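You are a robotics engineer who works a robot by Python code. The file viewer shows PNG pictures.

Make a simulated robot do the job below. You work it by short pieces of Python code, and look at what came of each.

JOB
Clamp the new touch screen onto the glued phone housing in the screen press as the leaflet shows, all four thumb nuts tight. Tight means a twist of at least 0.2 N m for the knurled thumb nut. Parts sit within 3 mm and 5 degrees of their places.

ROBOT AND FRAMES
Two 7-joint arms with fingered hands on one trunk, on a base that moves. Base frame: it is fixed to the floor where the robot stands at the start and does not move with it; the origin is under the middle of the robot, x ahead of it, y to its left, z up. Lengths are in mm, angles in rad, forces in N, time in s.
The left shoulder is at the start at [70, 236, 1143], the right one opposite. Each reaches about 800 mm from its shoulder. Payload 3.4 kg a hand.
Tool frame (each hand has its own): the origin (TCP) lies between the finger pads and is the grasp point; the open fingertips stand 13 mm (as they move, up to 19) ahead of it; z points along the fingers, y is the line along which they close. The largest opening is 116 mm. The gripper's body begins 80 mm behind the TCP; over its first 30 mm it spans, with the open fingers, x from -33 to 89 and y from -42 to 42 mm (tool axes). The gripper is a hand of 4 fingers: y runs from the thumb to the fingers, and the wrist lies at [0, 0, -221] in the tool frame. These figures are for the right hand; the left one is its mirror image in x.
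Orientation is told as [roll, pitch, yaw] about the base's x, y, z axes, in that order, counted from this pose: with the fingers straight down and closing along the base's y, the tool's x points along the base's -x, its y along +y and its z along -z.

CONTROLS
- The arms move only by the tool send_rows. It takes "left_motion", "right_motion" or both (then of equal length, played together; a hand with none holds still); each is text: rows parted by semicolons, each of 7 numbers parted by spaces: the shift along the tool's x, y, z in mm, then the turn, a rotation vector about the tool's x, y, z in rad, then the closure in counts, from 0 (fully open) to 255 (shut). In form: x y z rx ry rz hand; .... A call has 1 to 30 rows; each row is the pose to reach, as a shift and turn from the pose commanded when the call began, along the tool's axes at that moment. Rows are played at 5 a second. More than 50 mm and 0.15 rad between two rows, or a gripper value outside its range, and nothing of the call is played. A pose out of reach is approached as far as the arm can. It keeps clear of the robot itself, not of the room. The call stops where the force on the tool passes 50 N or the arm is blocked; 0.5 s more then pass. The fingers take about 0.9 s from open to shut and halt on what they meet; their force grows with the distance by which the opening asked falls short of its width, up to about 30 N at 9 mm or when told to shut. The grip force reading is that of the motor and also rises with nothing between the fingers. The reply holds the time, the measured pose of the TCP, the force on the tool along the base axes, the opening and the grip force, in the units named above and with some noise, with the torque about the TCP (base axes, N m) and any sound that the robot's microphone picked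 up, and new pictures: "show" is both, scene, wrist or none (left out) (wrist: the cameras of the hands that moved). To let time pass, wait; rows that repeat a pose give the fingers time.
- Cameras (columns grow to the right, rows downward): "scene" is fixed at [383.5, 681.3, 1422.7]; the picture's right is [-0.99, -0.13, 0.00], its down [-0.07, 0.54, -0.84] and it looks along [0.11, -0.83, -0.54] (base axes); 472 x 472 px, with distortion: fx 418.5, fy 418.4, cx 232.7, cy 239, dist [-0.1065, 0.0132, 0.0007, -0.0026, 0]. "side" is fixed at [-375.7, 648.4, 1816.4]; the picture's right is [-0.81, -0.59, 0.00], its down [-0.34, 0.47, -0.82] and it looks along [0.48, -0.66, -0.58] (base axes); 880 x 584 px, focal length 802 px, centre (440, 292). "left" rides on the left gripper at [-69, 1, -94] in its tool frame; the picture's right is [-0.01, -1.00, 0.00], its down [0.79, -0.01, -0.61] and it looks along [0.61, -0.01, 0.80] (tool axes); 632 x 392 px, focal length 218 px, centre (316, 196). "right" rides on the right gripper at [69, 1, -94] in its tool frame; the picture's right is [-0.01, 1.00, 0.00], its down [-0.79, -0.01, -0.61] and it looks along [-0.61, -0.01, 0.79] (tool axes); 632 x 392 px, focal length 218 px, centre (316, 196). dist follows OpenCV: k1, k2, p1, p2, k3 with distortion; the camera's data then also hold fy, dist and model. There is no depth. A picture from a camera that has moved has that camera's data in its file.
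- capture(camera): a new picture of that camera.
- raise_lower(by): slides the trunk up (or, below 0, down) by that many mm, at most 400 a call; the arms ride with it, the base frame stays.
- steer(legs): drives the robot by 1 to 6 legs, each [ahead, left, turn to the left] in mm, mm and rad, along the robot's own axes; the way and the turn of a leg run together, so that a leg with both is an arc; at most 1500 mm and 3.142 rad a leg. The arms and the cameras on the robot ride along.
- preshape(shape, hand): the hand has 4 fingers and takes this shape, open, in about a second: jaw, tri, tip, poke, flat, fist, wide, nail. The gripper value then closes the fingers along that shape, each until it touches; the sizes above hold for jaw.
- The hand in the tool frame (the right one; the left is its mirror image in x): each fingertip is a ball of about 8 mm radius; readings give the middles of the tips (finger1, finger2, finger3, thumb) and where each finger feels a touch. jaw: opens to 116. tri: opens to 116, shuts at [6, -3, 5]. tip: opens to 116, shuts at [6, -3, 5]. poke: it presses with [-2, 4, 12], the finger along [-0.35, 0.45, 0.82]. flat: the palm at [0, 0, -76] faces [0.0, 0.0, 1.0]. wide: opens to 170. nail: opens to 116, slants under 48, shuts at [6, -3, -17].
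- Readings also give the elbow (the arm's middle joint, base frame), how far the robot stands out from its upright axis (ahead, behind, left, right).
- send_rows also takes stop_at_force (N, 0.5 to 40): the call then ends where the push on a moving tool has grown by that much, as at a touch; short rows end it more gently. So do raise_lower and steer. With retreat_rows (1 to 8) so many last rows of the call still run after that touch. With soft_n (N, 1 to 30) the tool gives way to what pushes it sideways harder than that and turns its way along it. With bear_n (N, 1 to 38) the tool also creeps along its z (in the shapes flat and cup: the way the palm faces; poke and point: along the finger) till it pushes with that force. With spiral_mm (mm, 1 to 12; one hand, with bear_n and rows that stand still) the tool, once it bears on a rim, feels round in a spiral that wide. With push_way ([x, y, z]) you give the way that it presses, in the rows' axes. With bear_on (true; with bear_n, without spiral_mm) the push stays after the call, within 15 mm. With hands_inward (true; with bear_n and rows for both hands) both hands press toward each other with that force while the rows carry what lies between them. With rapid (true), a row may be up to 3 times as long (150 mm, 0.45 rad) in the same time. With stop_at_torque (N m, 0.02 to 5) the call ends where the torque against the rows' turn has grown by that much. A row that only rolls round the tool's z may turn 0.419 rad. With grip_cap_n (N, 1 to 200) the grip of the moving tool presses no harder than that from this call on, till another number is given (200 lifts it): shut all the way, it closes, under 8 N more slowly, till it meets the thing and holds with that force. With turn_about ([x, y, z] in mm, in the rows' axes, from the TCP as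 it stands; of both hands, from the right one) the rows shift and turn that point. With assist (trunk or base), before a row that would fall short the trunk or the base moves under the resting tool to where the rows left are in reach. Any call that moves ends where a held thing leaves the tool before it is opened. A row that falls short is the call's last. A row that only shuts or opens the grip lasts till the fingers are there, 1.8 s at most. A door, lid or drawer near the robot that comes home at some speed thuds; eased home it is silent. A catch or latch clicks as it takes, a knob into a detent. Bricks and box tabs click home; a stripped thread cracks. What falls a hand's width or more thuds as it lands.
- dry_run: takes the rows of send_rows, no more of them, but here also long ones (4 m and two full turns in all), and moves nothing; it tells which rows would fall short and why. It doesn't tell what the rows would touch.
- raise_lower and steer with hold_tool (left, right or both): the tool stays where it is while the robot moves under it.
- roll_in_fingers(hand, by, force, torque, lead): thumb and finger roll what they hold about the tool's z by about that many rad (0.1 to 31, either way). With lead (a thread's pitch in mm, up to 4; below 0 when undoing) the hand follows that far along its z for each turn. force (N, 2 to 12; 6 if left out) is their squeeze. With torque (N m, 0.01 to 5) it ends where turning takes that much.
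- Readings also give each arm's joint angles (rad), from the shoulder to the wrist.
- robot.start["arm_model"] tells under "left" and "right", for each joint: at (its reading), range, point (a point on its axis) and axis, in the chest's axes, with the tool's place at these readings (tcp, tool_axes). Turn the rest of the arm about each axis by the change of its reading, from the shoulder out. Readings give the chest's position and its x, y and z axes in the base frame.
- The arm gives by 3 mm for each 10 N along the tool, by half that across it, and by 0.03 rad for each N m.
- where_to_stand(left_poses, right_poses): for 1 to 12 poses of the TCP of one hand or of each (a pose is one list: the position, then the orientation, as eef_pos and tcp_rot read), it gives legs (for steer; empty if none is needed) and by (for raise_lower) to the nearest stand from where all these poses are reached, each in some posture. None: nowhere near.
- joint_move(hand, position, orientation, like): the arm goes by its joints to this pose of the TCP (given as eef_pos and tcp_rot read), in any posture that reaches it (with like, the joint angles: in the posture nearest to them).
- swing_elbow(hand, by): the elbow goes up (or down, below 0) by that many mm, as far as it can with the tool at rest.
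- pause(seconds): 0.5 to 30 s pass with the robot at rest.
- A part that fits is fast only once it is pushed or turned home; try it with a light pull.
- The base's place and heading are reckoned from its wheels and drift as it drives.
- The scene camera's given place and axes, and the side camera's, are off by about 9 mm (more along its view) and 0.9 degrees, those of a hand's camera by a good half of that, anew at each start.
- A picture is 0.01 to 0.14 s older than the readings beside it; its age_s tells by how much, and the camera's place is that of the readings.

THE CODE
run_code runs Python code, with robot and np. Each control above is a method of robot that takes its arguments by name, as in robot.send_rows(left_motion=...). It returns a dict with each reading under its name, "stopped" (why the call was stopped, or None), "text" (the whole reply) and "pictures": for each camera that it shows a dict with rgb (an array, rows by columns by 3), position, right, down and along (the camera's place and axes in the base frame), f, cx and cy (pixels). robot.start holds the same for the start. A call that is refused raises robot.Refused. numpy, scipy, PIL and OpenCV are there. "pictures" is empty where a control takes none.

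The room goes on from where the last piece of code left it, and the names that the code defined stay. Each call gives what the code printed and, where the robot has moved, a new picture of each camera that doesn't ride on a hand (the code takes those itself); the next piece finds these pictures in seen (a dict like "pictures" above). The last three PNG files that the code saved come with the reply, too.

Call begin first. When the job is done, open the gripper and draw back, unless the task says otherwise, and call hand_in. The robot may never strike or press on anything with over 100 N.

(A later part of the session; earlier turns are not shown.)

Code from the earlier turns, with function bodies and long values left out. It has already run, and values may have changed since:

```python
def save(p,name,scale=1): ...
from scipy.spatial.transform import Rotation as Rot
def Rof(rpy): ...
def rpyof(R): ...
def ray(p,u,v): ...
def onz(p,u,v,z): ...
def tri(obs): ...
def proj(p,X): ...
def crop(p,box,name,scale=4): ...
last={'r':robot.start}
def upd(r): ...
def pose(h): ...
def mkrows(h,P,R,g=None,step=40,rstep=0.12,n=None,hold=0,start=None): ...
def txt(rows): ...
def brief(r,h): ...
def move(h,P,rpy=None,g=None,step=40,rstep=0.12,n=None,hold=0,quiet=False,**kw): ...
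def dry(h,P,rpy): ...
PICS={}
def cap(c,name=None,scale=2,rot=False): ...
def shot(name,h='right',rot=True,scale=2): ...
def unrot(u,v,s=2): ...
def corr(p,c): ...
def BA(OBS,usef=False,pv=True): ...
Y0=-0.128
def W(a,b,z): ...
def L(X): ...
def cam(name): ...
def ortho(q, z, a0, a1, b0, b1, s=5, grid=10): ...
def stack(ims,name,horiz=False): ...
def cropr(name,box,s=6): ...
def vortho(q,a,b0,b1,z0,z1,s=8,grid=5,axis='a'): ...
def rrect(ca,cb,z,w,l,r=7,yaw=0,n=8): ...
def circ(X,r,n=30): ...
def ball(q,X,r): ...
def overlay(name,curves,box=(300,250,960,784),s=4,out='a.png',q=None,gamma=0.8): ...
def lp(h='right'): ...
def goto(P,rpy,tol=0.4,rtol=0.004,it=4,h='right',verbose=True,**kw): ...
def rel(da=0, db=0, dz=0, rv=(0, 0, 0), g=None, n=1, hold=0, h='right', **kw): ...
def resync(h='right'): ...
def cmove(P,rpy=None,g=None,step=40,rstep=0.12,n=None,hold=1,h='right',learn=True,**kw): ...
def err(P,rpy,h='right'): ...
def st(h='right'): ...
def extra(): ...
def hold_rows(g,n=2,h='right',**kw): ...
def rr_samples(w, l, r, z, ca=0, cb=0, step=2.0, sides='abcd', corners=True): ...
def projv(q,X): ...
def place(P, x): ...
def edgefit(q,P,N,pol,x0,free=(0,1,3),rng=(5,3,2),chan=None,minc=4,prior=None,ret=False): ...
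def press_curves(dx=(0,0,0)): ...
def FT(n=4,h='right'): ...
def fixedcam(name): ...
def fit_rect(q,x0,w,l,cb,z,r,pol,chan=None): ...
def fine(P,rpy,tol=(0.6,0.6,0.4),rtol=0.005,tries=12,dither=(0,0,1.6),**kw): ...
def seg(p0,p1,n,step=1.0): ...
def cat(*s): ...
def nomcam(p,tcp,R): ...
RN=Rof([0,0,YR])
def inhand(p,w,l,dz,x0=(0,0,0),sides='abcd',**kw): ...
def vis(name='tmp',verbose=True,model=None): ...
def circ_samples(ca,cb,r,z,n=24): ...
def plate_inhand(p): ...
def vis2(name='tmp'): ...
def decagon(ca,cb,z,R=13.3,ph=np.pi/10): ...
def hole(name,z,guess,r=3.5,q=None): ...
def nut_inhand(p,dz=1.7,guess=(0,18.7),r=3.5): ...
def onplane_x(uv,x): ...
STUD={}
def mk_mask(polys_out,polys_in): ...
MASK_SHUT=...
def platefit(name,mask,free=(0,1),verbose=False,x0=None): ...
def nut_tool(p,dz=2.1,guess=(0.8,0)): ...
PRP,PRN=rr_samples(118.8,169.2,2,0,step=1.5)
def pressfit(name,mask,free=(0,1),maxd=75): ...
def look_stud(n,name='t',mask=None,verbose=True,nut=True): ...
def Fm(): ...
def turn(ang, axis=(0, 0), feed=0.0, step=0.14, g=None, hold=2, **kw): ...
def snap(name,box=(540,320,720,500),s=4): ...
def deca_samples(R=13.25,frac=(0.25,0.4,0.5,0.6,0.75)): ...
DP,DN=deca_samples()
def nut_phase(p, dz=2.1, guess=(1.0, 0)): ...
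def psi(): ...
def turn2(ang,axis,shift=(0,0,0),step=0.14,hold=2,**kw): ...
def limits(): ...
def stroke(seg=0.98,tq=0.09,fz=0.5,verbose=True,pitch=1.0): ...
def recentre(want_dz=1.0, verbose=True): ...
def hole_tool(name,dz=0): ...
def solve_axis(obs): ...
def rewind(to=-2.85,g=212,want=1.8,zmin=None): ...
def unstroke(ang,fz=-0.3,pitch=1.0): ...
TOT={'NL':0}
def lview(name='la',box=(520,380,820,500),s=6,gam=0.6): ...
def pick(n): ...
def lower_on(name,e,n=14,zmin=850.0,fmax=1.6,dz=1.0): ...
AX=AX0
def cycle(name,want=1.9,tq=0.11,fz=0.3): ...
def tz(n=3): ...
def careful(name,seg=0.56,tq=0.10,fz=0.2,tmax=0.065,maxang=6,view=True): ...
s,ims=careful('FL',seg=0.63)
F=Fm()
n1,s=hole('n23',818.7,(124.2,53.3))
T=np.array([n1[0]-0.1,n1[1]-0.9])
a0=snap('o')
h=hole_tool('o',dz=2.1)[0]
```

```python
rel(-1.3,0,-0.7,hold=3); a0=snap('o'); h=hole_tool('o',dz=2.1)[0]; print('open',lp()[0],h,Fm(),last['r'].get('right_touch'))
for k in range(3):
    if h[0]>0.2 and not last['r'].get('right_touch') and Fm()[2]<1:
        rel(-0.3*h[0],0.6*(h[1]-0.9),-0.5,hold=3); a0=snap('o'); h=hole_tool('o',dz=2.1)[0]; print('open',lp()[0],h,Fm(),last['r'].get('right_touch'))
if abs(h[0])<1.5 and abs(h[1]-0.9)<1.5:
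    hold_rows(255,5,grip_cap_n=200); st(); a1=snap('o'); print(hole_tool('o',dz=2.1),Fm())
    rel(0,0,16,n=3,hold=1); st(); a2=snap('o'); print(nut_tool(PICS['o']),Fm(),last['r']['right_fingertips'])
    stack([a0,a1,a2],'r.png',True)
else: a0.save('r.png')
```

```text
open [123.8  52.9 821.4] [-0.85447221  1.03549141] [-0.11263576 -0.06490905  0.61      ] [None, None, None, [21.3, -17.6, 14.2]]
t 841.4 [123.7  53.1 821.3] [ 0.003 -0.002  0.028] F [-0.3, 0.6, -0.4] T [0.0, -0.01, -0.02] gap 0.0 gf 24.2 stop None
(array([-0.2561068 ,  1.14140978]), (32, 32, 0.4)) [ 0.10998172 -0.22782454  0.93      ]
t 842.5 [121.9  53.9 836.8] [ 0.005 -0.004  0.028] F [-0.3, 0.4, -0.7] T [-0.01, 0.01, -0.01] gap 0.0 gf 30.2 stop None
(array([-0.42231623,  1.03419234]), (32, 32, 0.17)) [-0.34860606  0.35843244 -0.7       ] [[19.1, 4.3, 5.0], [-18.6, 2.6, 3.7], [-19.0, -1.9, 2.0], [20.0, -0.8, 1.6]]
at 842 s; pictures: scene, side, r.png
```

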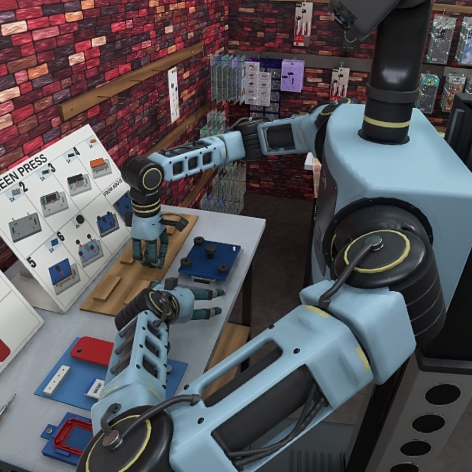

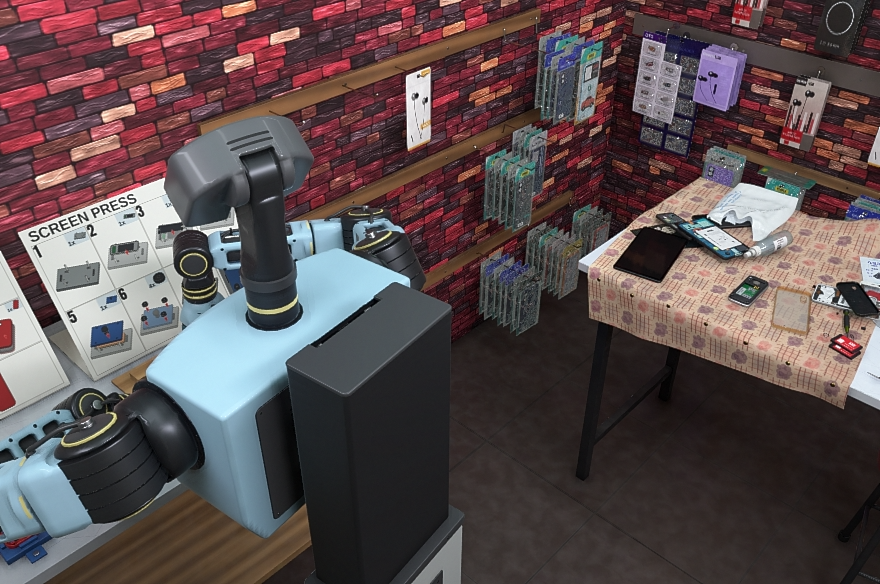

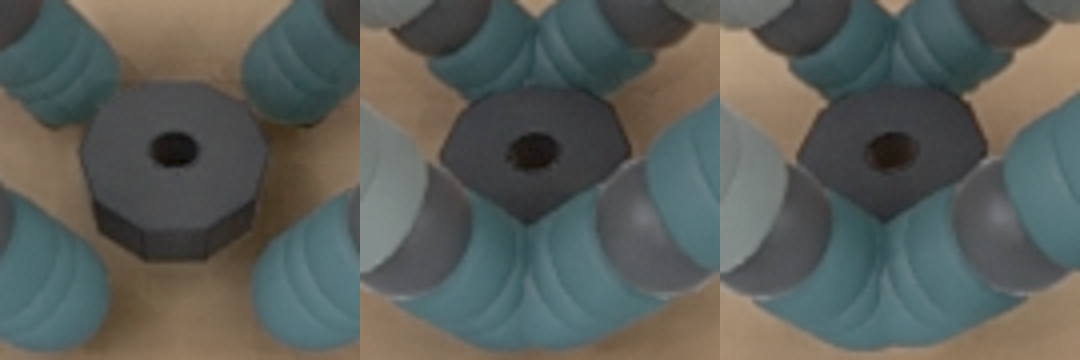

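```python
bx=(560,340,700,460)
ims=[snap('o',bx,6)]
rel(1,0,-13,n=3,hold=1,stop_at_force=3); st()
for k in range(9):
    rel(0,0,-0.8,hold=3); snap('o'); print(lp()[0],Fm().round(1),last['r']['right_torque'],nut_tool(PICS['o'])[0].round(2),last['r'].get('right_touch'))
    if Fm()[2]>7: break
ims.append(snap('o',bx,6))
rel(0,0,18,n=3,hold=2); ims.append(snap('o',bx,6)); print(lp()[0],Fm().round(1),nut_tool(PICS['o'])[0].round(2),last['r']['right_fingertips'])
stack(ims,'r.png',True)
```

```text
t 843.6 [124.1  52.2 824.6] [ 0.003 -0.002  0.028] F [0.6, 0.9, -0.5] T [0.03, 0.0, -0.03] gap 0.0 gf 29.9 stop None
[123.1  51.4 823.5] [ 0.1  0.  -0.1] [0.01, 0.0, 0.0] [-0.32  1.27] None
[124.   52.1 823.5] [ 0.2  0.3 -0.2] [-0.01, 0.01, 0.01] [-0.42  1.27] None
[122.7  51.4 821.9] [-0.3 -0.1 -0. ] [-0.03, -0.01, -0.01] [-0.44  1.28] None
[125.   53.4 821.1] [ 0.2 -0.   0.5] [0.02, 0.04, -0.03] [-0.44  1.26] None
[125.   53.3 821. ] [0.1 0.  1.8] [0.04, 0.02, -0.02] [-0.43  1.3 ] None
[125.   53.3 820.9] [0.4 0.3 3.9] [0.02, 0.05, -0.02] [-0.45  1.32] None
[125.   53.3 820.8] [0.3 0.5 6.7] [0.04, 0.09, 0.01] [-0.51  1.12] None
[125.   53.3 820.8] [-0.1  0.1  6.4] [0.05, 0.06, 0.02] [-0.51  1.24] None
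[125.   53.2 820.7] [-0.5  0.9 10.6] [0.1, 0.12, -0.04] [-0.81  1.35] None
[123.3  52.7 834.6] [-0.3 -0.2  0.1] [-0.49  1.52] [[19.1, 4.3, 5.0], [-18.6, 2.6, 3.7], [-19.0, -1.9, 2.0], [20.0, -0.8, 1.6]]
at 853 s; pictures: scene, side, r.png
```

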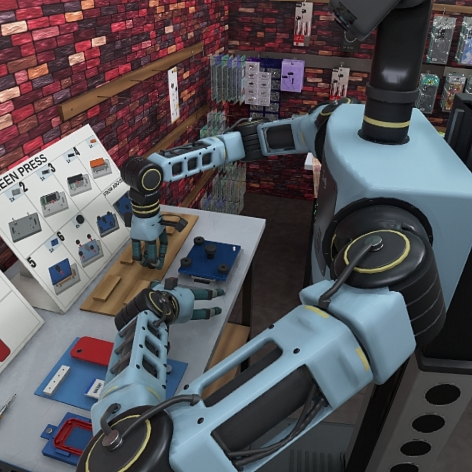

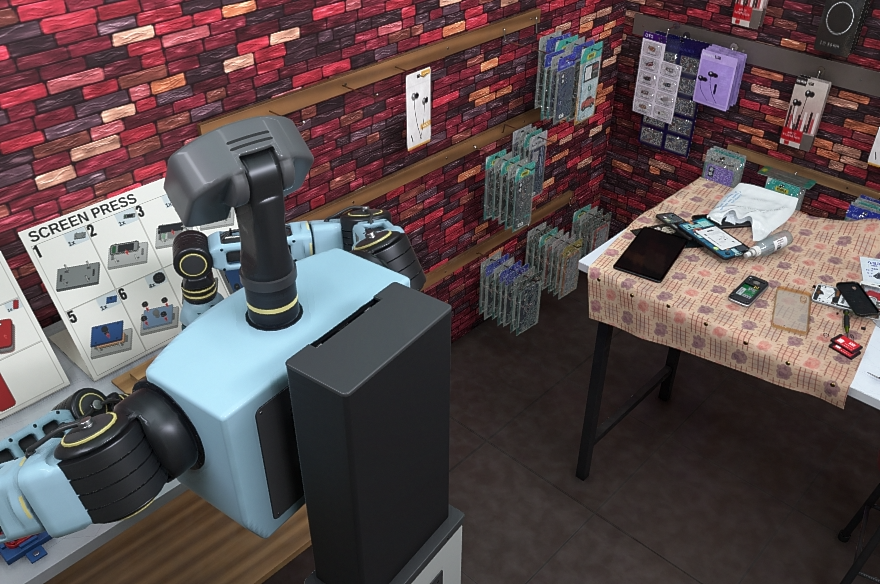

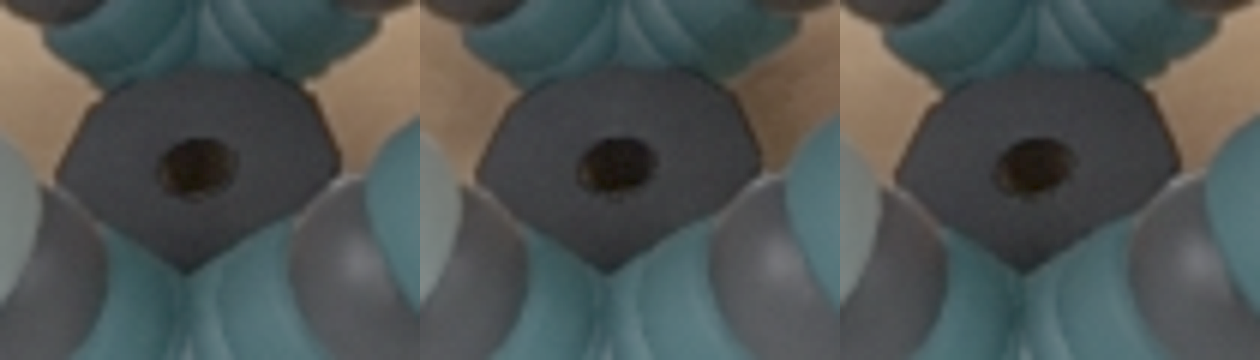

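```python
def nut_pose(name,dz=2.1,out=None):
    p=PICS[name]; q=nomcam(p,W(0,0,900),RN); c,_=nut_inhand(p,dz,(1.0,0)); best=None
    Ph,Nh=circ_samples(0,0,3.5,0,32)
    for ph in np.arange(-0.3,0.31,0.15):
        for tl in (-0.12,0,0.12):
            Nw=Rot.from_rotvec([0,0,ph]).apply(DN); Pw=Rot.from_rotvec([0,0,ph]).apply(DP); m=(Pw[:,1]<1.5)
            P=np.r_[DP[m],Ph]; N=np.r_[DN[m],Nh]
            x,r=edgefit(q,P,N,1,[c[0],c[1],900-dz,ph,0,tl],free=(0,1,3,5),rng=(3,2,1.5),minc=2,ret=True)
            sc=np.nanmean(np.minimum(np.nan_to_num(np.abs(r),nan=1),1))
            if best is None or sc<best[0]: best=(sc,x)
    sc,x=best
    if out: 
        return sc,x,overlay(name,[place(np.r_[DP,DP[:1]],x),place(Ph,x)],box=(560,340,700,460),s=8,q=q,out=None,gamma=0.6)
    return sc,x
sc,x,im=nut_pose('o',out=True); print(sc,x.round(3))
sc,x1,im1=nut_pose('t1',out=True); print(sc,x1.round(3))
stack([im,im1],'r.png',True)
```

```text
0.46022758824875987 [  1.352  -0.904 897.9    -0.026   0.      0.111]
0.40923480214198527 [  1.08   -0.589 897.9    -0.08    0.      0.086]
at 853 s; pictures: r.png
```

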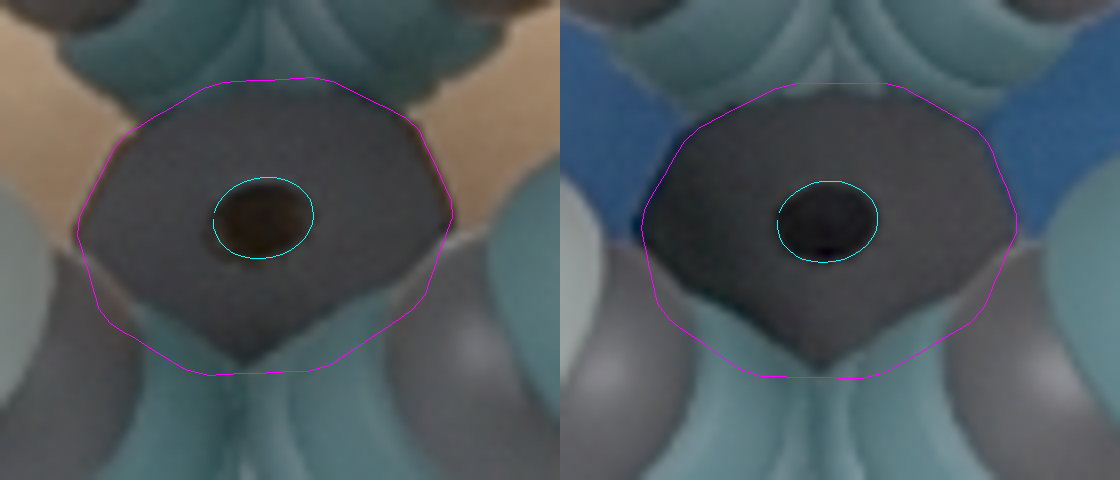

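```python
resync(); cmove(W(120,50,890),[0,0,Y0+0.03],step=20,hold=0)
cmove(W(-44.2,-45.8,890),[0,0,Y0+0.8],step=22,hold=1); st()
cmove(W(-44.2,-45.8,867),[0,0,Y0+0.8],step=12,hold=2); st()
_look=look_stud
def look2(n):
    e=_look(n); ps=psi(); return e+0.9*np.array([-np.sin(ps),np.cos(ps)])
e=look2('NR')
rel(0.9*e[0],0.9*e[1],-4,hold=2); e=look2('NR')
rel(0.8*e[0],0.8*e[1],-2,hold=2); e=look2('NR'); print(e,last['r']['right_joint angles'])
x,s=pressfit('t',MASK_SHUT); x2,s2=pressfit('t',MASK_SHUT,free=(0,1,3),maxd=120); print(x,s,x2,s2)
overlay('t',[place(PRP,x)],box=(380,300,880,680),s=3,q=fixedcam('t'),out='a.png')
lview('la',(600,360,840,500),8).save('l.png')
```

```text
t 857.0 [-33.3 -41.  892.4] [-0.002  0.003  0.759] F [0.8, -0.2, 0.1] T [-0.03, 0.02, 0.0] gap 0.0 gf 30.0 stop None
t 858.1 [-38.6 -43.3 867.6] [0.001 0.004 0.773] F [0.7, 0.7, -0.3] T [0.02, -0.02, -0.01] gap 0.0 gf 29.5 stop None
err [-5.92 -4.88] tcp [-38.6 -43.3 867.6] psi 0.77 off [-1.62 -1.52] (61, 67, 0.09) nut [-0.53  2.07] (32, 32, 0.35) F [0.47, 0.17, -0.69] T [0.02, -0.02, -0.01] None
err [-1.54 -1.17] tcp [-41.7 -47.2 863.8] psi 0.77 off [-0.36 -1.7 ] (52, 57, 0.08) nut [-0.6  2.1] (32, 32, 0.46) F [-0.32, -0.39, 0.12] T [0.0, 0.02, 0.01] None
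err [-1.33 -1.11] tcp [-41.8 -47.2 863.8] psi 0.77 off [-0.24 -1.68] (48, 57, 0.07) nut [-0.57  2.07] (32, 32, 0.35) F None T [-0.02, -0.02, 0.04] None
[-1.95539671 -0.46486786] [0.902, 1.485, -1.21, 2.515, 1.292, -1.44, -1.176]
[ -0.23915725  -1.68280998 810.7          0.           0.           0.        ] (48, 57, 0.07) [ -0.4151307   -1.5974082  810.7          0.00231839   0.           0.        ] (82, 87, 0.07)
at 859 s; pictures: scene, side, a.png, l.png
```

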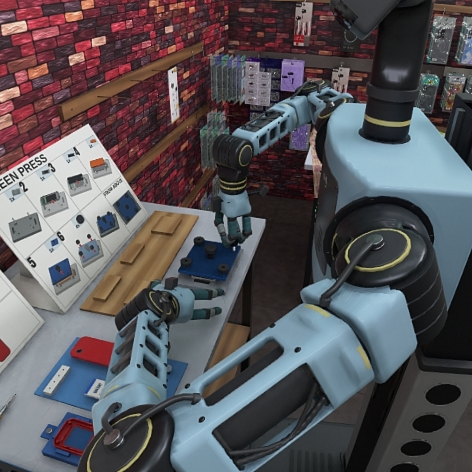

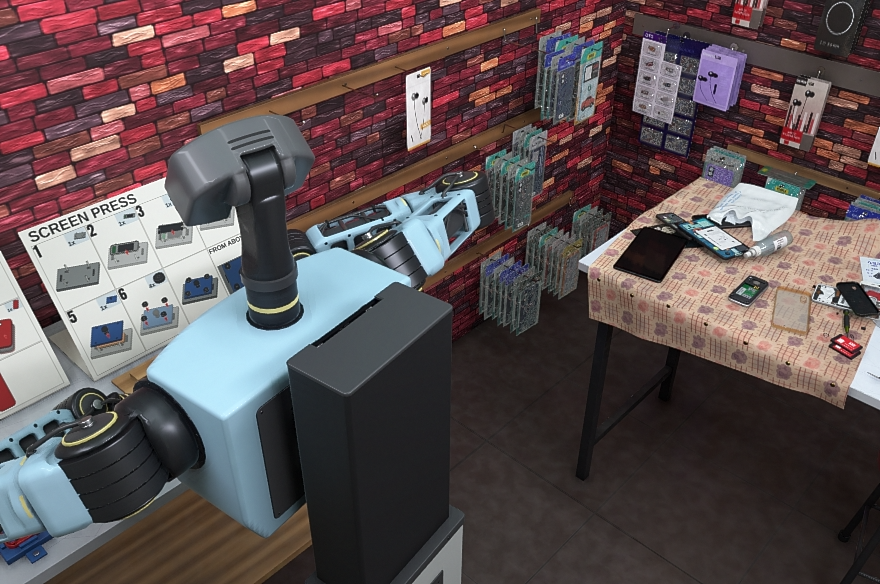

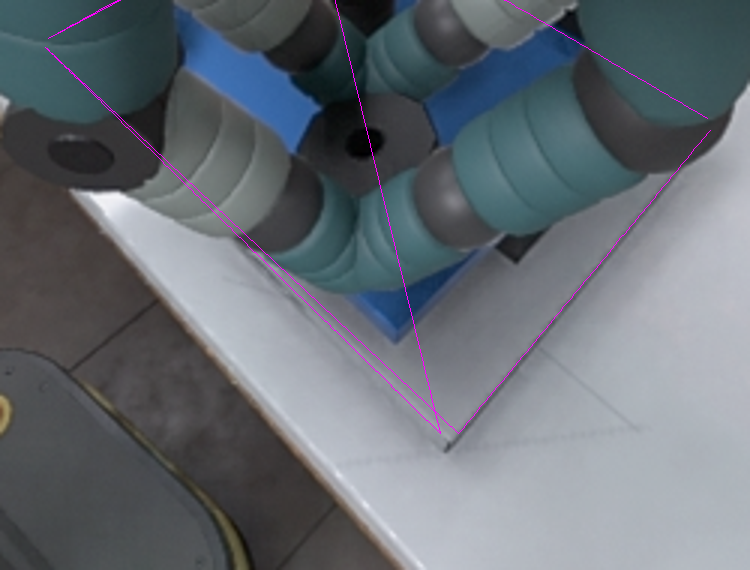

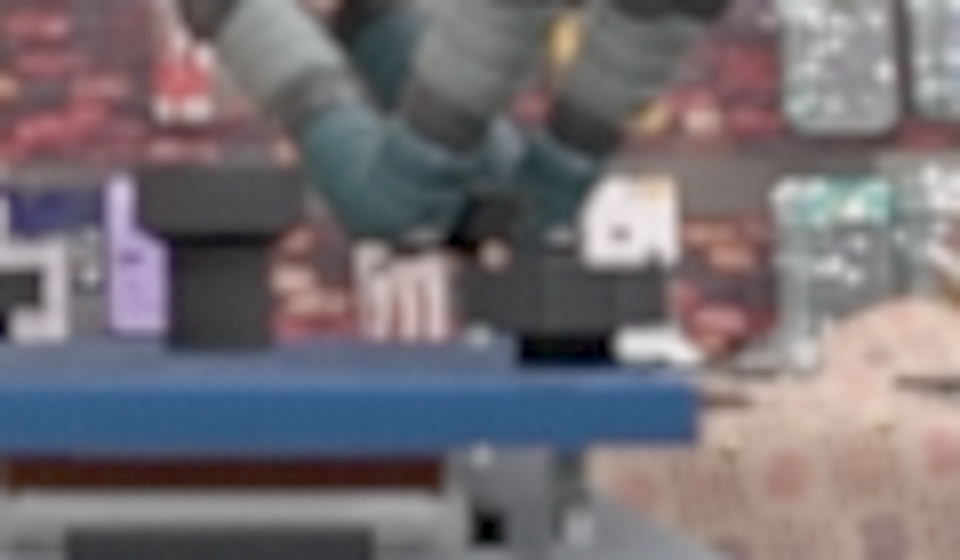

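```python
t=last['r']['text']; print(t[:300]); print('...'); print(t[t.find('right_joint'):])
print([(j.get('range')) for j in robot.start['arm_model']['right']['joints']] if 'joints' in robot.start['arm_model']['right'] else robot.start['arm_model']['right'])
rows=mkrows('right',W(-45,-47,849),pose('right')[1],n=2)
print(robot.dry_run(right_motion=txt(rows))['text'])
```

```text
time_s: 859.2
left_eef_pos: [551.0, 67.1, 850.5]
left_tcp_rot: [-0.005, 1.0, 1.492]
left_force: [1.0, 0.6, 0.3]
left_torque: [-0.01, 0.01, 0.0]
left_finger_gap: 115.7
left_grasp_force: 0.2
left_shape: jaw
left_fingertips: [[-18.7, 66.4, 5.4], [18.5, 65.7, 4.9], [18.3, -65.7, 4.9], [-19.2, -66.0, 5.0
...
right_joint angles: [0.902, 1.485, -1.21, 2.515, 1.292, -1.44, -1.176]
right_elbow: [305.1, -378.5, 1135.5]
right hand out of reach, approached as far as the arm can: row 1 (row 1: joint 4 at its end (1 is at the shoulder); short by 4.0 mm and 0.0 rad)
right joints allow a turn about the tool's z of: [4.189, -1.745]
trunk travel left (down, up): [-663.0, 277.0]
robot x, y, heading: [190.6, 133.0, 0.0]
stands out: [437.0, 263.0, 459.0, 571.0]
chest position: [193.1, 130.5, 1157.7]
chest axes: [[1.0, -0.0001, -0.002], [0.0001, 1.0, 0.0007], [0.002, -0.0007, 1.0]]
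{'at': [1.30743, 1.13935, -0.88453, 2.09701, 1.70327, -2.00957, -0.62186], 'range': [[-1.15192, 2.96706], [-0.40143, 2.56563], [-2.56563, 2.56563], [0.03491, 2.51327], [-2.86234, 2.86234], [-2.00713, 2.00713], [-3.00197, 3.00197]], 'point': [[66.7, -168.6, 0.4], [66.7, -235.5, 0.4], [99.8, -310.0, -8.4], [201.3, -474.7, -16.5], [274.5, -421.0, 28.4], [382.9, -269.1, 116.5], [383.2, -269.1, 61.5]], 'axis': [[0.0, -1.0, 0.0005], [-0.2575, -0.0005, -0.9663], [0.404, -0.9084, -0.1072], [-0.357, -0.2645, 0.8959], [0.5253, 0.7362, 0.4267], [0.8127, -0.5826, 0.0045], [0.0049, -0.0009, -1.0]], 'slides': [False, False, False, False, False, False, False], 'tcp': [384.0, -269.3, -104.9], 'tool_axes': [[-1.0, 0.0, -0.0049], [0.0, 1.0, -0.0009], [0.0049, -0.0009, -1.0]]}
every row is in reach
right fingertips at the last pose, as now bent (base frame): [[461.0, -139.0, 842.0], [493.0, -118.0, 842.0], [496.0, -122.0, 845.0], [465.0, -144.0, 845.0]]
at 859 s; pictures: scene, side
```

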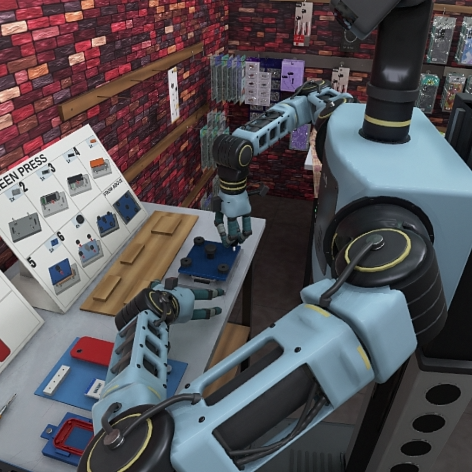

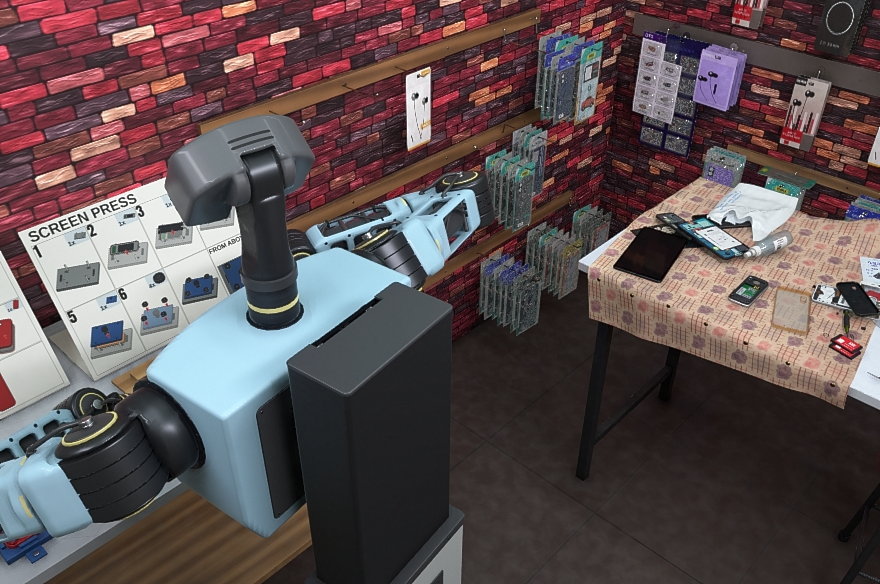

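```python
r=upd(robot.raise_lower(by=70)); print(lp(),lp('left'),r['chest position'],r['stopped'])
move('left',W(0,160,850),[0,1.0,Y0+np.pi/2+0.05],step=25,quiet=True); print(lp('left'),last['r']['left_joint angles'])
resync(); cmove(W(-43.6,-48,866),[0,0,Y0+0.8],step=20,hold=2); st(); print(last['r']['right_joint angles'])
e=look2('NR')
rel(0.9*e[0],0.9*e[1],-3,hold=2); e=look2('NR'); print(e)
sc,x,im=nut_pose('t',out=True); print(sc,x.round(3)); im.save('r.png')
lview('la',(600,360,840,500),8).save('l.png')
```

```text
(array([-41.5, -45.5, 932.5]), array([0.001, 0.004, 0.773])) (array([  0.2, 159.5, 918.8]), array([-0.005,  1.   ,  1.62 ])) [192.0, 129.0, 1224.1] None
(array([  0.7, 163.9, 851.8]), array([0.003, 1.   , 1.617])) [0.944, 0.665, -1.653, 1.761, -1.227, 0.45, 0.431]
t 863.2 [-44.4 -48.1 866.9] [0.002 0.001 0.796] F [0.1, -0.1, -0.6] T [0.01, 0.03, 0.0] gap 0.0 gf 29.7 stop None
[0.789, 1.424, -1.342, 2.421, 1.077, -1.3, -1.189]
err [1.16 0.57] tcp [-44.4 -48.1 866.9] psi 0.8 off [-0.41 -0.67] (37, 52, 0.05) nut [-0.76  2.2 ] (32, 32, 0.34) F [0.65, -0.32, -0.91] T [0.01, 0.03, 0.0] None
err [ 0.36 -0.78] tcp [-44.3 -46.7 863.2] psi 0.8 off [-1.06 -0.66] (41, 52, 0.07) nut [-0.78  2.21] (32, 32, 0.38) F [0.15, 0.41, 0.22] T [-0.03, 0.02, 0.0] None
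[-0.28661094 -0.14916805]
0.40860652685842874 [  2.199  -0.708 897.9    -0.038   0.      0.236]
at 864 s; pictures: scene, side, r.png, l.png
```

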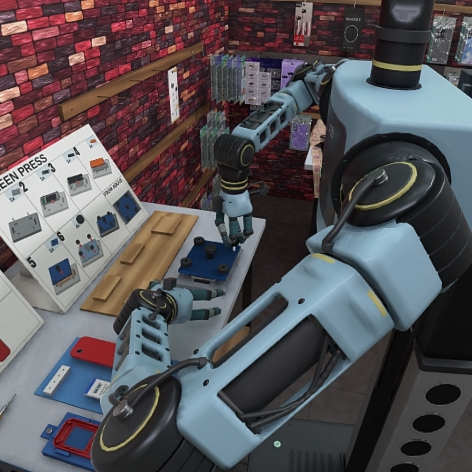

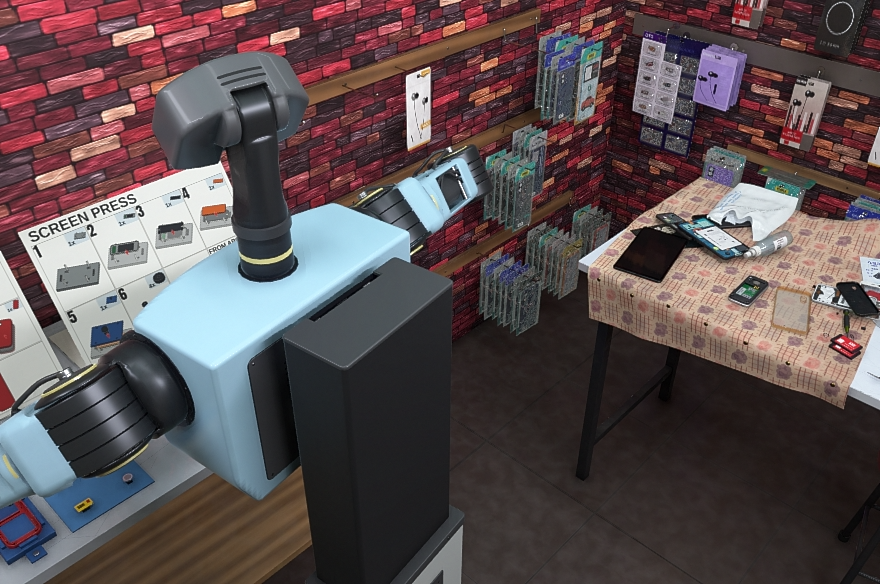

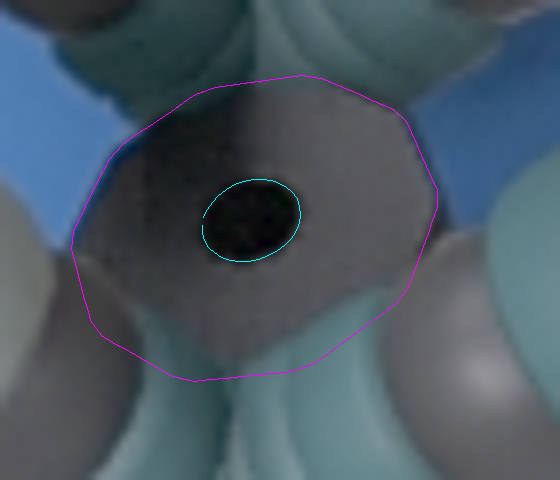

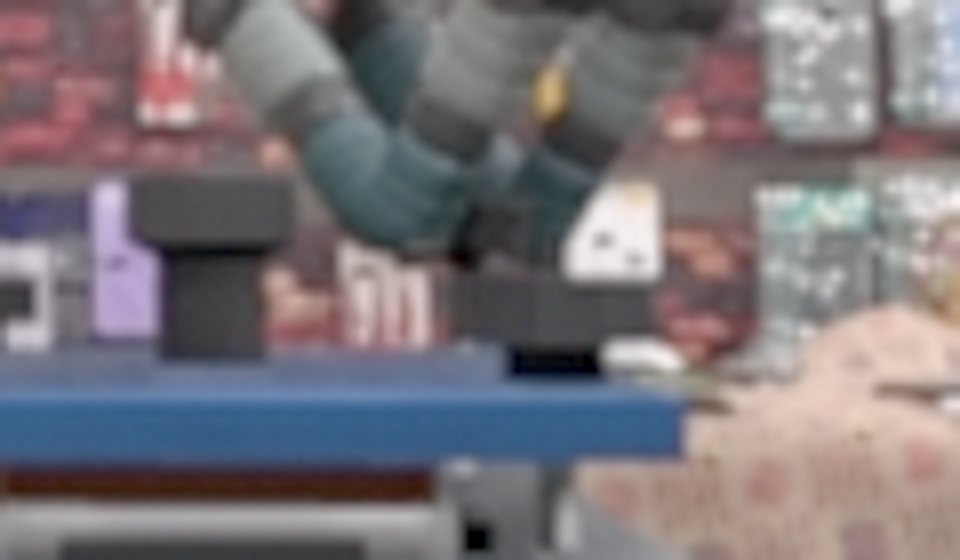

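```python
def look3(n,th=0.2,verbose=True):
    r=last['r']; p=cap('right'); PICS['t']=p; p['tcp']=np.array(r['right_eef_pos']); p['R']=Rof(r['right_tcp_rot'])
    x,s=pressfit('t',MASK_SHUT); S=STUD[n]+x[:2]
    nt,ns=nut_inhand(p,2.1,(2.0,-0.5)); 
    Nw=L(p['tcp']+p['R']@np.array([-0.3,nt[0]-13.5*th,15.3])); e=S-Nw[:2]
    if verbose: print('err',e.round(2),'bottom',Nw.round(1),'off',x[:2].round(2),s,'nut y,x',nt.round(2),'F',Fm().round(1),'T',r['right_torque'],r['stopped'])
    return e,Nw[2]
rel(0,0,2,hold=0)
c=np.array([0,-0.5,15.3]); rows=[]
for k in (1,2,3):
    a=-0.2*k/3; d=c-Rot.from_rotvec([a,0,0]).apply(c); rows.append(list(d)+[a,0,0,255])
upd(robot.send_rows(right_motion=txt(rows+[rows[-1]]*2))); st()
e,z=look3('NR')
rel(0.9*e[0],0.9*e[1],-2,hold=2); e,z=look3('NR')
sc,x,im=nut_pose('t',out=True); print(sc,x.round(3)); im.save('r.png')
x,s=pressfit('t',MASK_SHUT); overlay('t',[place(PRP,x)],box=(380,300,880,680),s=3,q=fixedcam('t'),out='a.png')
lview('la',(600,360,840,500),8).save('l.png')
```

```text
t 865.4 [-41.7 -49.8 864.5] [ 0.203 -0.002  0.798] F [-1.0, -0.5, -0.9] T [0.04, 0.03, 0.04] gap 0.0 gf 30.5 stop None
err [-1.53  2.13] bottom [-43.4 -47.7 849.4] off [-0.74 -0.55] (38, 59, 0.1) nut y,x [ 2.35 -0.56] F [ 0.5  0.3 -0.1] T [0.04, 0.03, 0.04] None
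err [-0.83 -0.05] bottom [-43.1 -45.4 847.6] off [ 0.24 -0.44] (48, 61, 0.14) nut y,x [ 2.42 -0.7 ] F [-0.   0.2 -0.5] T [0.0, -0.01, -0.01] None
0.3864433695136875 [  2.343  -0.667 897.9    -0.035   0.      0.241]
at 866 s; pictures: scene, side, r.png, a.png, l.png
```

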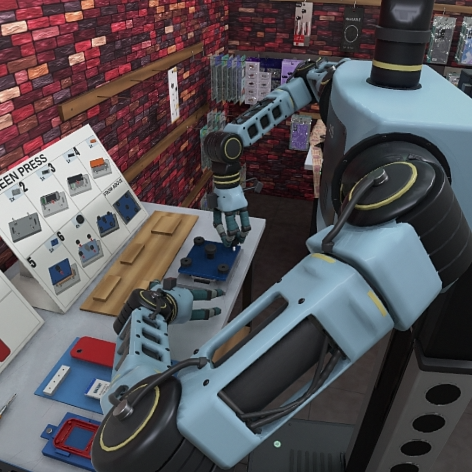

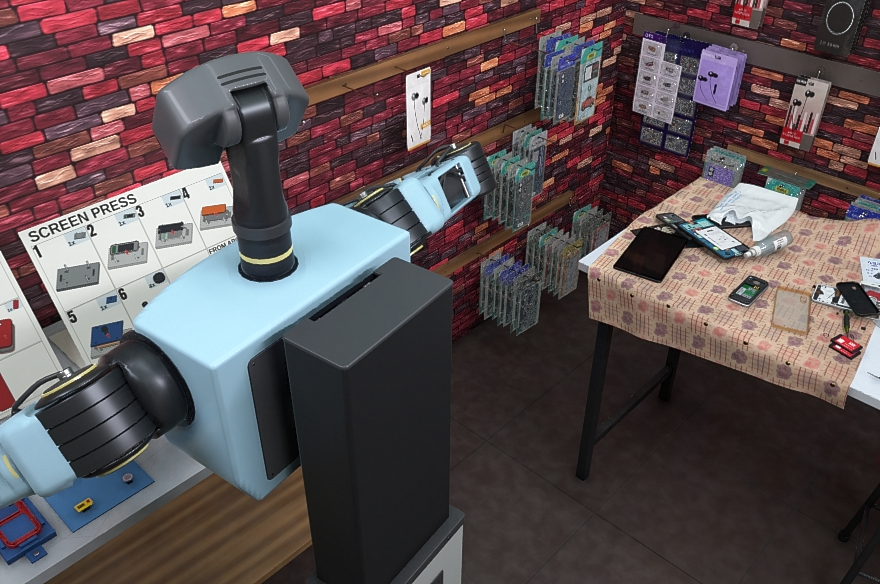

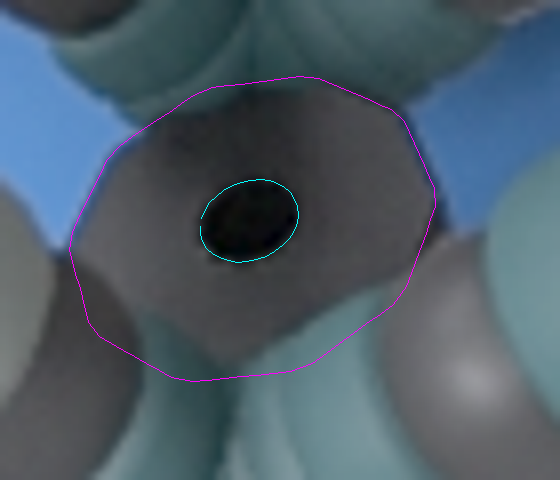

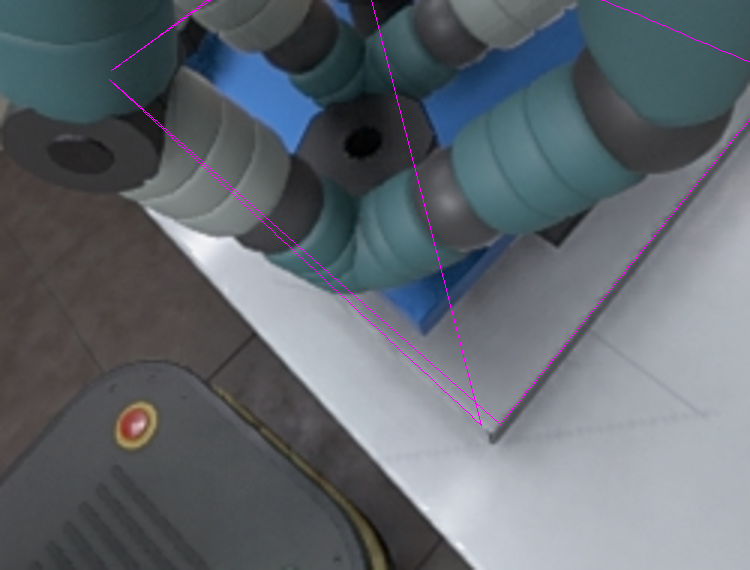

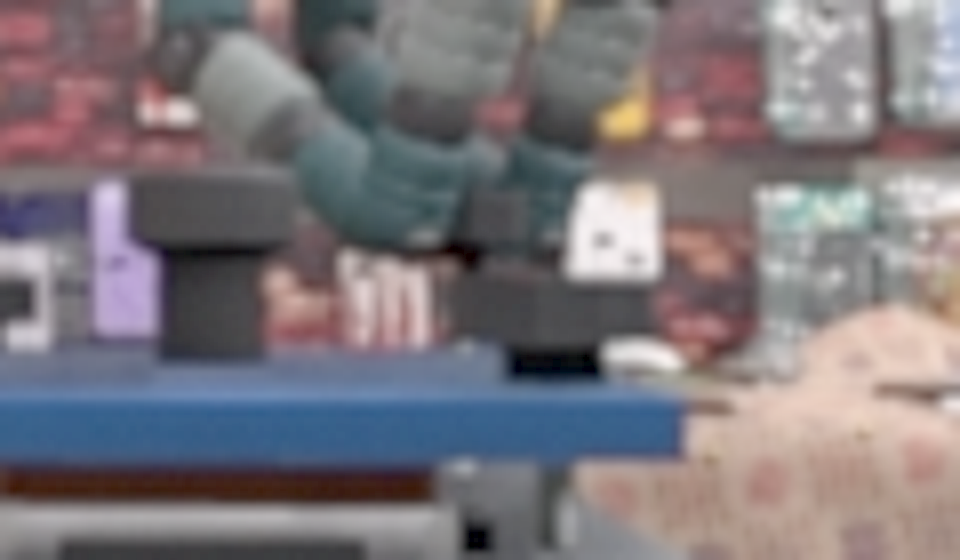

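```python
for i in range(16):
    F=Fm(); k=0.6 if z>842 else 0.0; d=1.0
    if 842<z<845 and np.linalg.norm(e)>0.7: d=0.25
    rel(k*e[0]+0.15*F[0]*(abs(F[0])>0.6),k*e[1]+0.15*F[1]*(abs(F[1])>0.6),-d,hold=3); e,z=look3('NR',0.21)
    if Fm()[2]>1.5 or np.hypot(*Fm()[:2])>3 or z<835.5: break
sc,x,im=nut_pose('t',out=True); print(sc,x.round(3),last['r'].get('right_touch')); im.save('r.png')
lview('la',(600,360,840,500),8).save('l.png')
```

```text
err [0.29 0.07] bottom [-44.8 -46.1 846.4] off [-0.26 -1.06] (39, 57, 0.13) nut y,x [ 2.4  -0.75] F [ 0.6 -0.1 -0. ] T [-0.02, -0.03, -0.01] None
err [-0.61  0.83] bottom [-44.4 -46.5 845.8] off [-0.79 -0.67] (45, 58, 0.13) nut y,x [ 2.37 -0.73] F [0.1 0.  0.1] T [-0.01, 0.0, -0.02] None
err [-0.22  0.64] bottom [-44.1 -45.4 845. ] off [-0.12  0.26] (42, 58, 0.11) nut y,x [ 2.34 -0.64] F [-0.  -0.   0.3] T [-0.04, -0.02, -0.04] None
err [ 0.23 -0.61] bottom [-44.2 -44.9 844. ] off [ 0.2  -0.46] (43, 58, 0.14) nut y,x [ 2.26 -0.82] F [ 0.3  0.1 -0.2] T [-0.01, 0.03, 0.02] None
err [0.45 0.04] bottom [-45.3 -45.6 843.4] off [-0.67 -0.58] (42, 56, 0.16) nut y,x [ 2.24 -0.79] F [ 0.2  0.  -0.1] T [0.0, -0.02, 0.03] None
err [ 0.81 -0.27] bottom [-45.6 -45.2 843.1] off [-0.59 -0.47] (42, 56, 0.13) nut y,x [ 2.43 -0.78] F [0.5 0.  0.6] T [0.03, 0.0, -0.05] None
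err [ 0.04 -0.54] bottom [-44.8 -45.7 842.9] off [-0.57 -1.28] (43, 56, 0.13) nut y,x [ 2.25 -0.71] F [-0.2 -0.   0.1] T [-0.02, 0.02, 0.0] None
err [-0.   -0.12] bottom [-44.4 -45.3 840.6] off [-0.24 -0.4 ] (43, 56, 0.14) nut y,x [ 2.53 -0.46] F [-0.2  1.   0.2] T [0.0, -0.02, -0.02] None
err [-0.18 -0.63] bottom [-44.7 -44.4 839.9] off [-0.65 -0.02] (42, 56, 0.12) nut y,x [ 2.55 -0.45] F [-0.2  0.4  0.2] T [-0.02, -0.01, -0.02] None
err [-1.58 -0.39] bottom [-45.4 -45.4 839.5] off [-2.81 -0.77] (44, 56, 0.15) nut y,x [ 2.69 -0.35] F [0.  0.  0.1] T [0.02, -0.01, 0.01] None
err [-0.24 -1.18] bottom [-44.7 -44.4 834.8] off [-0.69 -0.58] (41, 55, 0.12) nut y,x [ 2.53 -0.38] F [-0.1  0.7 -1.1] T [0.02, 0.05, -0.01] None
0.4583056990278891 [  2.439  -0.438 897.9    -0.08    0.      0.204] None
at 876 s; pictures: scene, side, r.png, l.png
```

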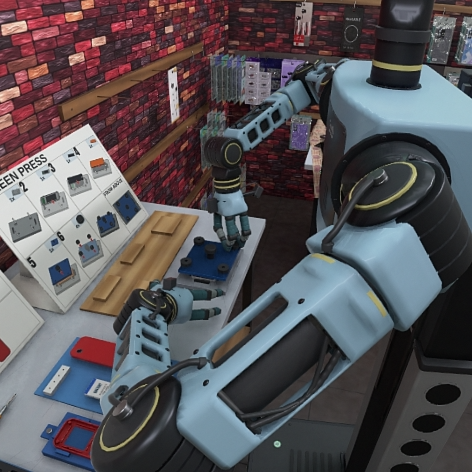

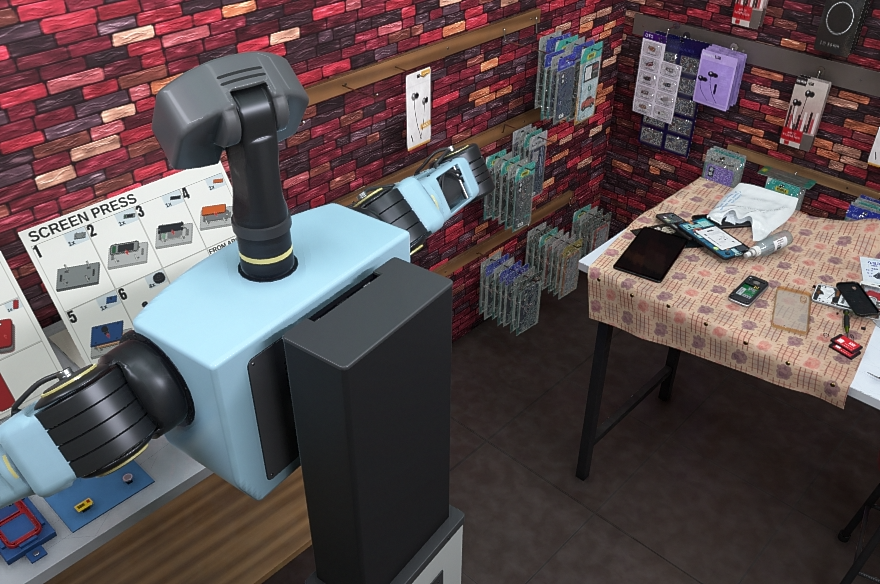

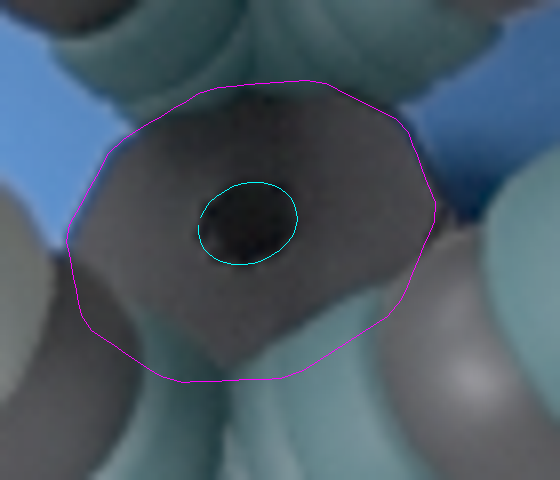

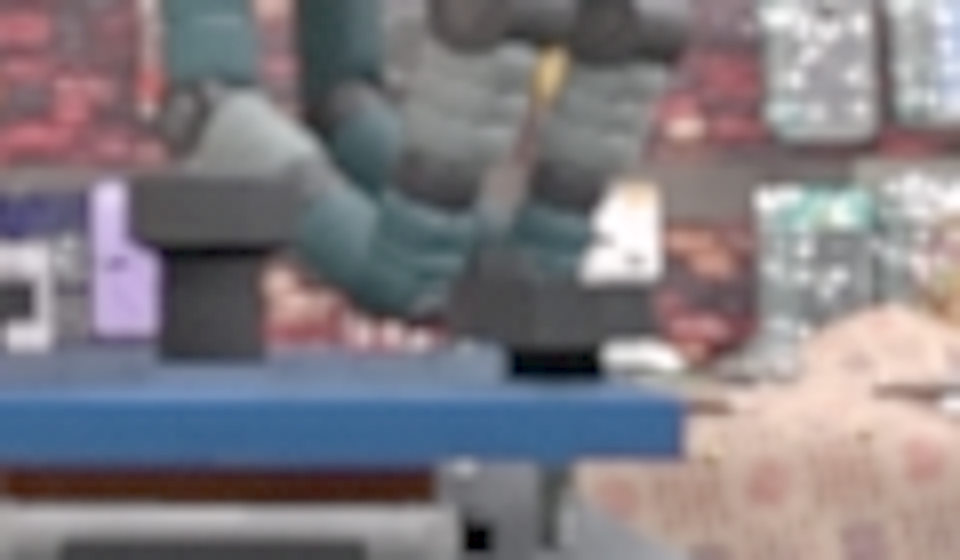

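```python
for i in range(5):
    F=Fm(); rel(0.15*F[0]*(abs(F[0])>0.6),0.15*F[1]*(abs(F[1])>0.6),-0.8,hold=3); e,z=look3('NR',0.21); print(last['r'].get('right_touch'))
    if Fm()[2]>1.5 or np.hypot(*Fm()[:2])>3: break
ims=[snap('o')]
hold_rows(212,4); ims.append(snap('o')); print(last['r']['right_fingertips'],last['r'].get('right_touch'),Fm().round(1),lp())
stack(ims,'r.png',True); lview('la',(600,360,840,500),8).save('l.png')
```

```text
err [-0.28 -1.3 ] bottom [-44.7 -44.3 834.9] off [-0.74 -0.59] (41, 55, 0.14) nut y,x [ 2.82 -0.21] F [-2.   1.2 -1.3] T [-0.01, 0.02, 0.0] None
None
err [-0.51 -1.01] bottom [-44.4 -44.5 834.5] off [-0.67 -0.49] (40, 54, 0.13) nut y,x [ 2.25 -0.83] F [-0.9 -0.   0.5] T [0.01, 0.01, 0.04] None
None
err [ 0.14 -0.92] bottom [-45.8 -44.7 836.6] off [-1.48 -0.64] (42, 54, 0.16) nut y,x [ 2.7  -0.69] F [ 0.4 -0.8  3.5] T [0.01, 0.01, 0.05] None
None
[[19.0, 18.1, 5.4], [-19.2, 18.1, 5.9], [-19.1, -16.0, 4.5], [18.9, -18.4, 4.5]] [None, None, [-18.2, -17.2, 12.6], None] [-0.9  0.1  4.3] (array([-43.3, -46.1, 851.2]), array([ 0.202, -0.003,  0.797]))
at 881 s; pictures: scene, side, r.png, l.png
```

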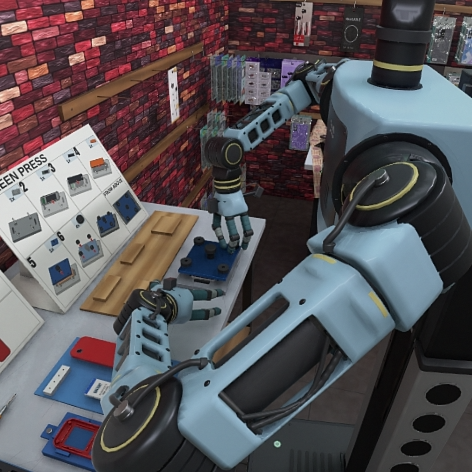

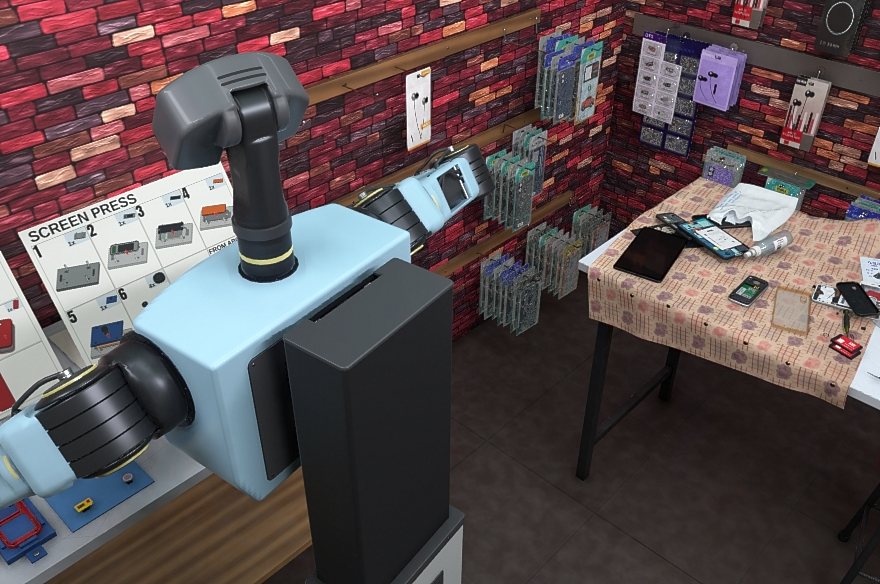

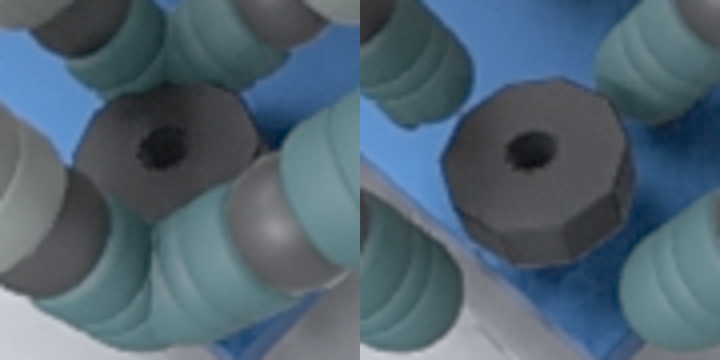

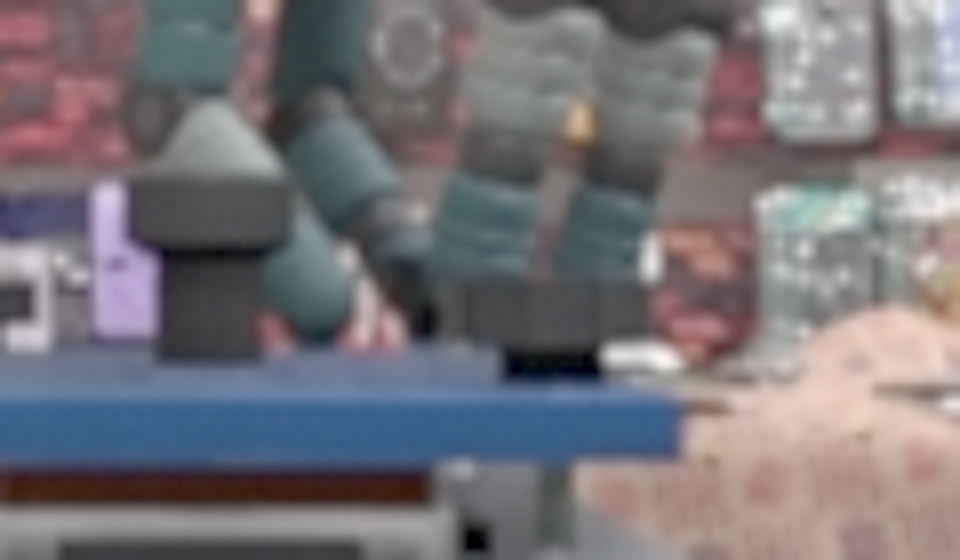

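```python
c=np.array([0,2.0,2.0]); rows=[]; up=pose('right')[1].T@np.array([0,0,1.5])
for k in (1,2,3):
    a=0.202*k/3; d=c-Rot.from_rotvec([a,0,0]).apply(c)+up; rows.append(list(d)+[a,0,0,212])
upd(robot.send_rows(right_motion=txt(rows+[rows[-1]]*2))); st(); print(last['r'].get('right_touch'),last['r']['right_joint angles'])
a0=snap('o'); print(hole_tool('o',dz=2.1))
x=rewind(want=1.8); a1=snap('o'); print(hole_tool('o',dz=2.1),last['r']['right_joint angles'],lp())
stack([a0,a1],'r.png',True)
```

```text
t 882.4 [-42.7 -47.1 852.9] [-0.001 -0.004  0.803] F [-0.1, 0.6, -0.2] T [-0.01, -0.01, 0.0] gap 19.2 gf 0.1 stop None
None [0.756, 1.393, -1.351, 2.386, 1.033, -1.281, -1.187]
(array([-0.19843084,  2.4112939 ]), (32, 32, 0.19))
rewind: offset [-1.02  0.95  1.99] res 0.21 [-43.8 -45.5 852.7] [-0.4  0.8 -0.6]
(array([-0.11875017,  0.96638575]), (32, 32, 0.08)) [0.785, 1.386, -1.382, 2.388, 1.037, -1.286, -2.834] (array([-43.9, -43.3, 853.5]), array([ 0.004, -0.004,  2.457]))
at 887 s; pictures: scene, side, r.png
```

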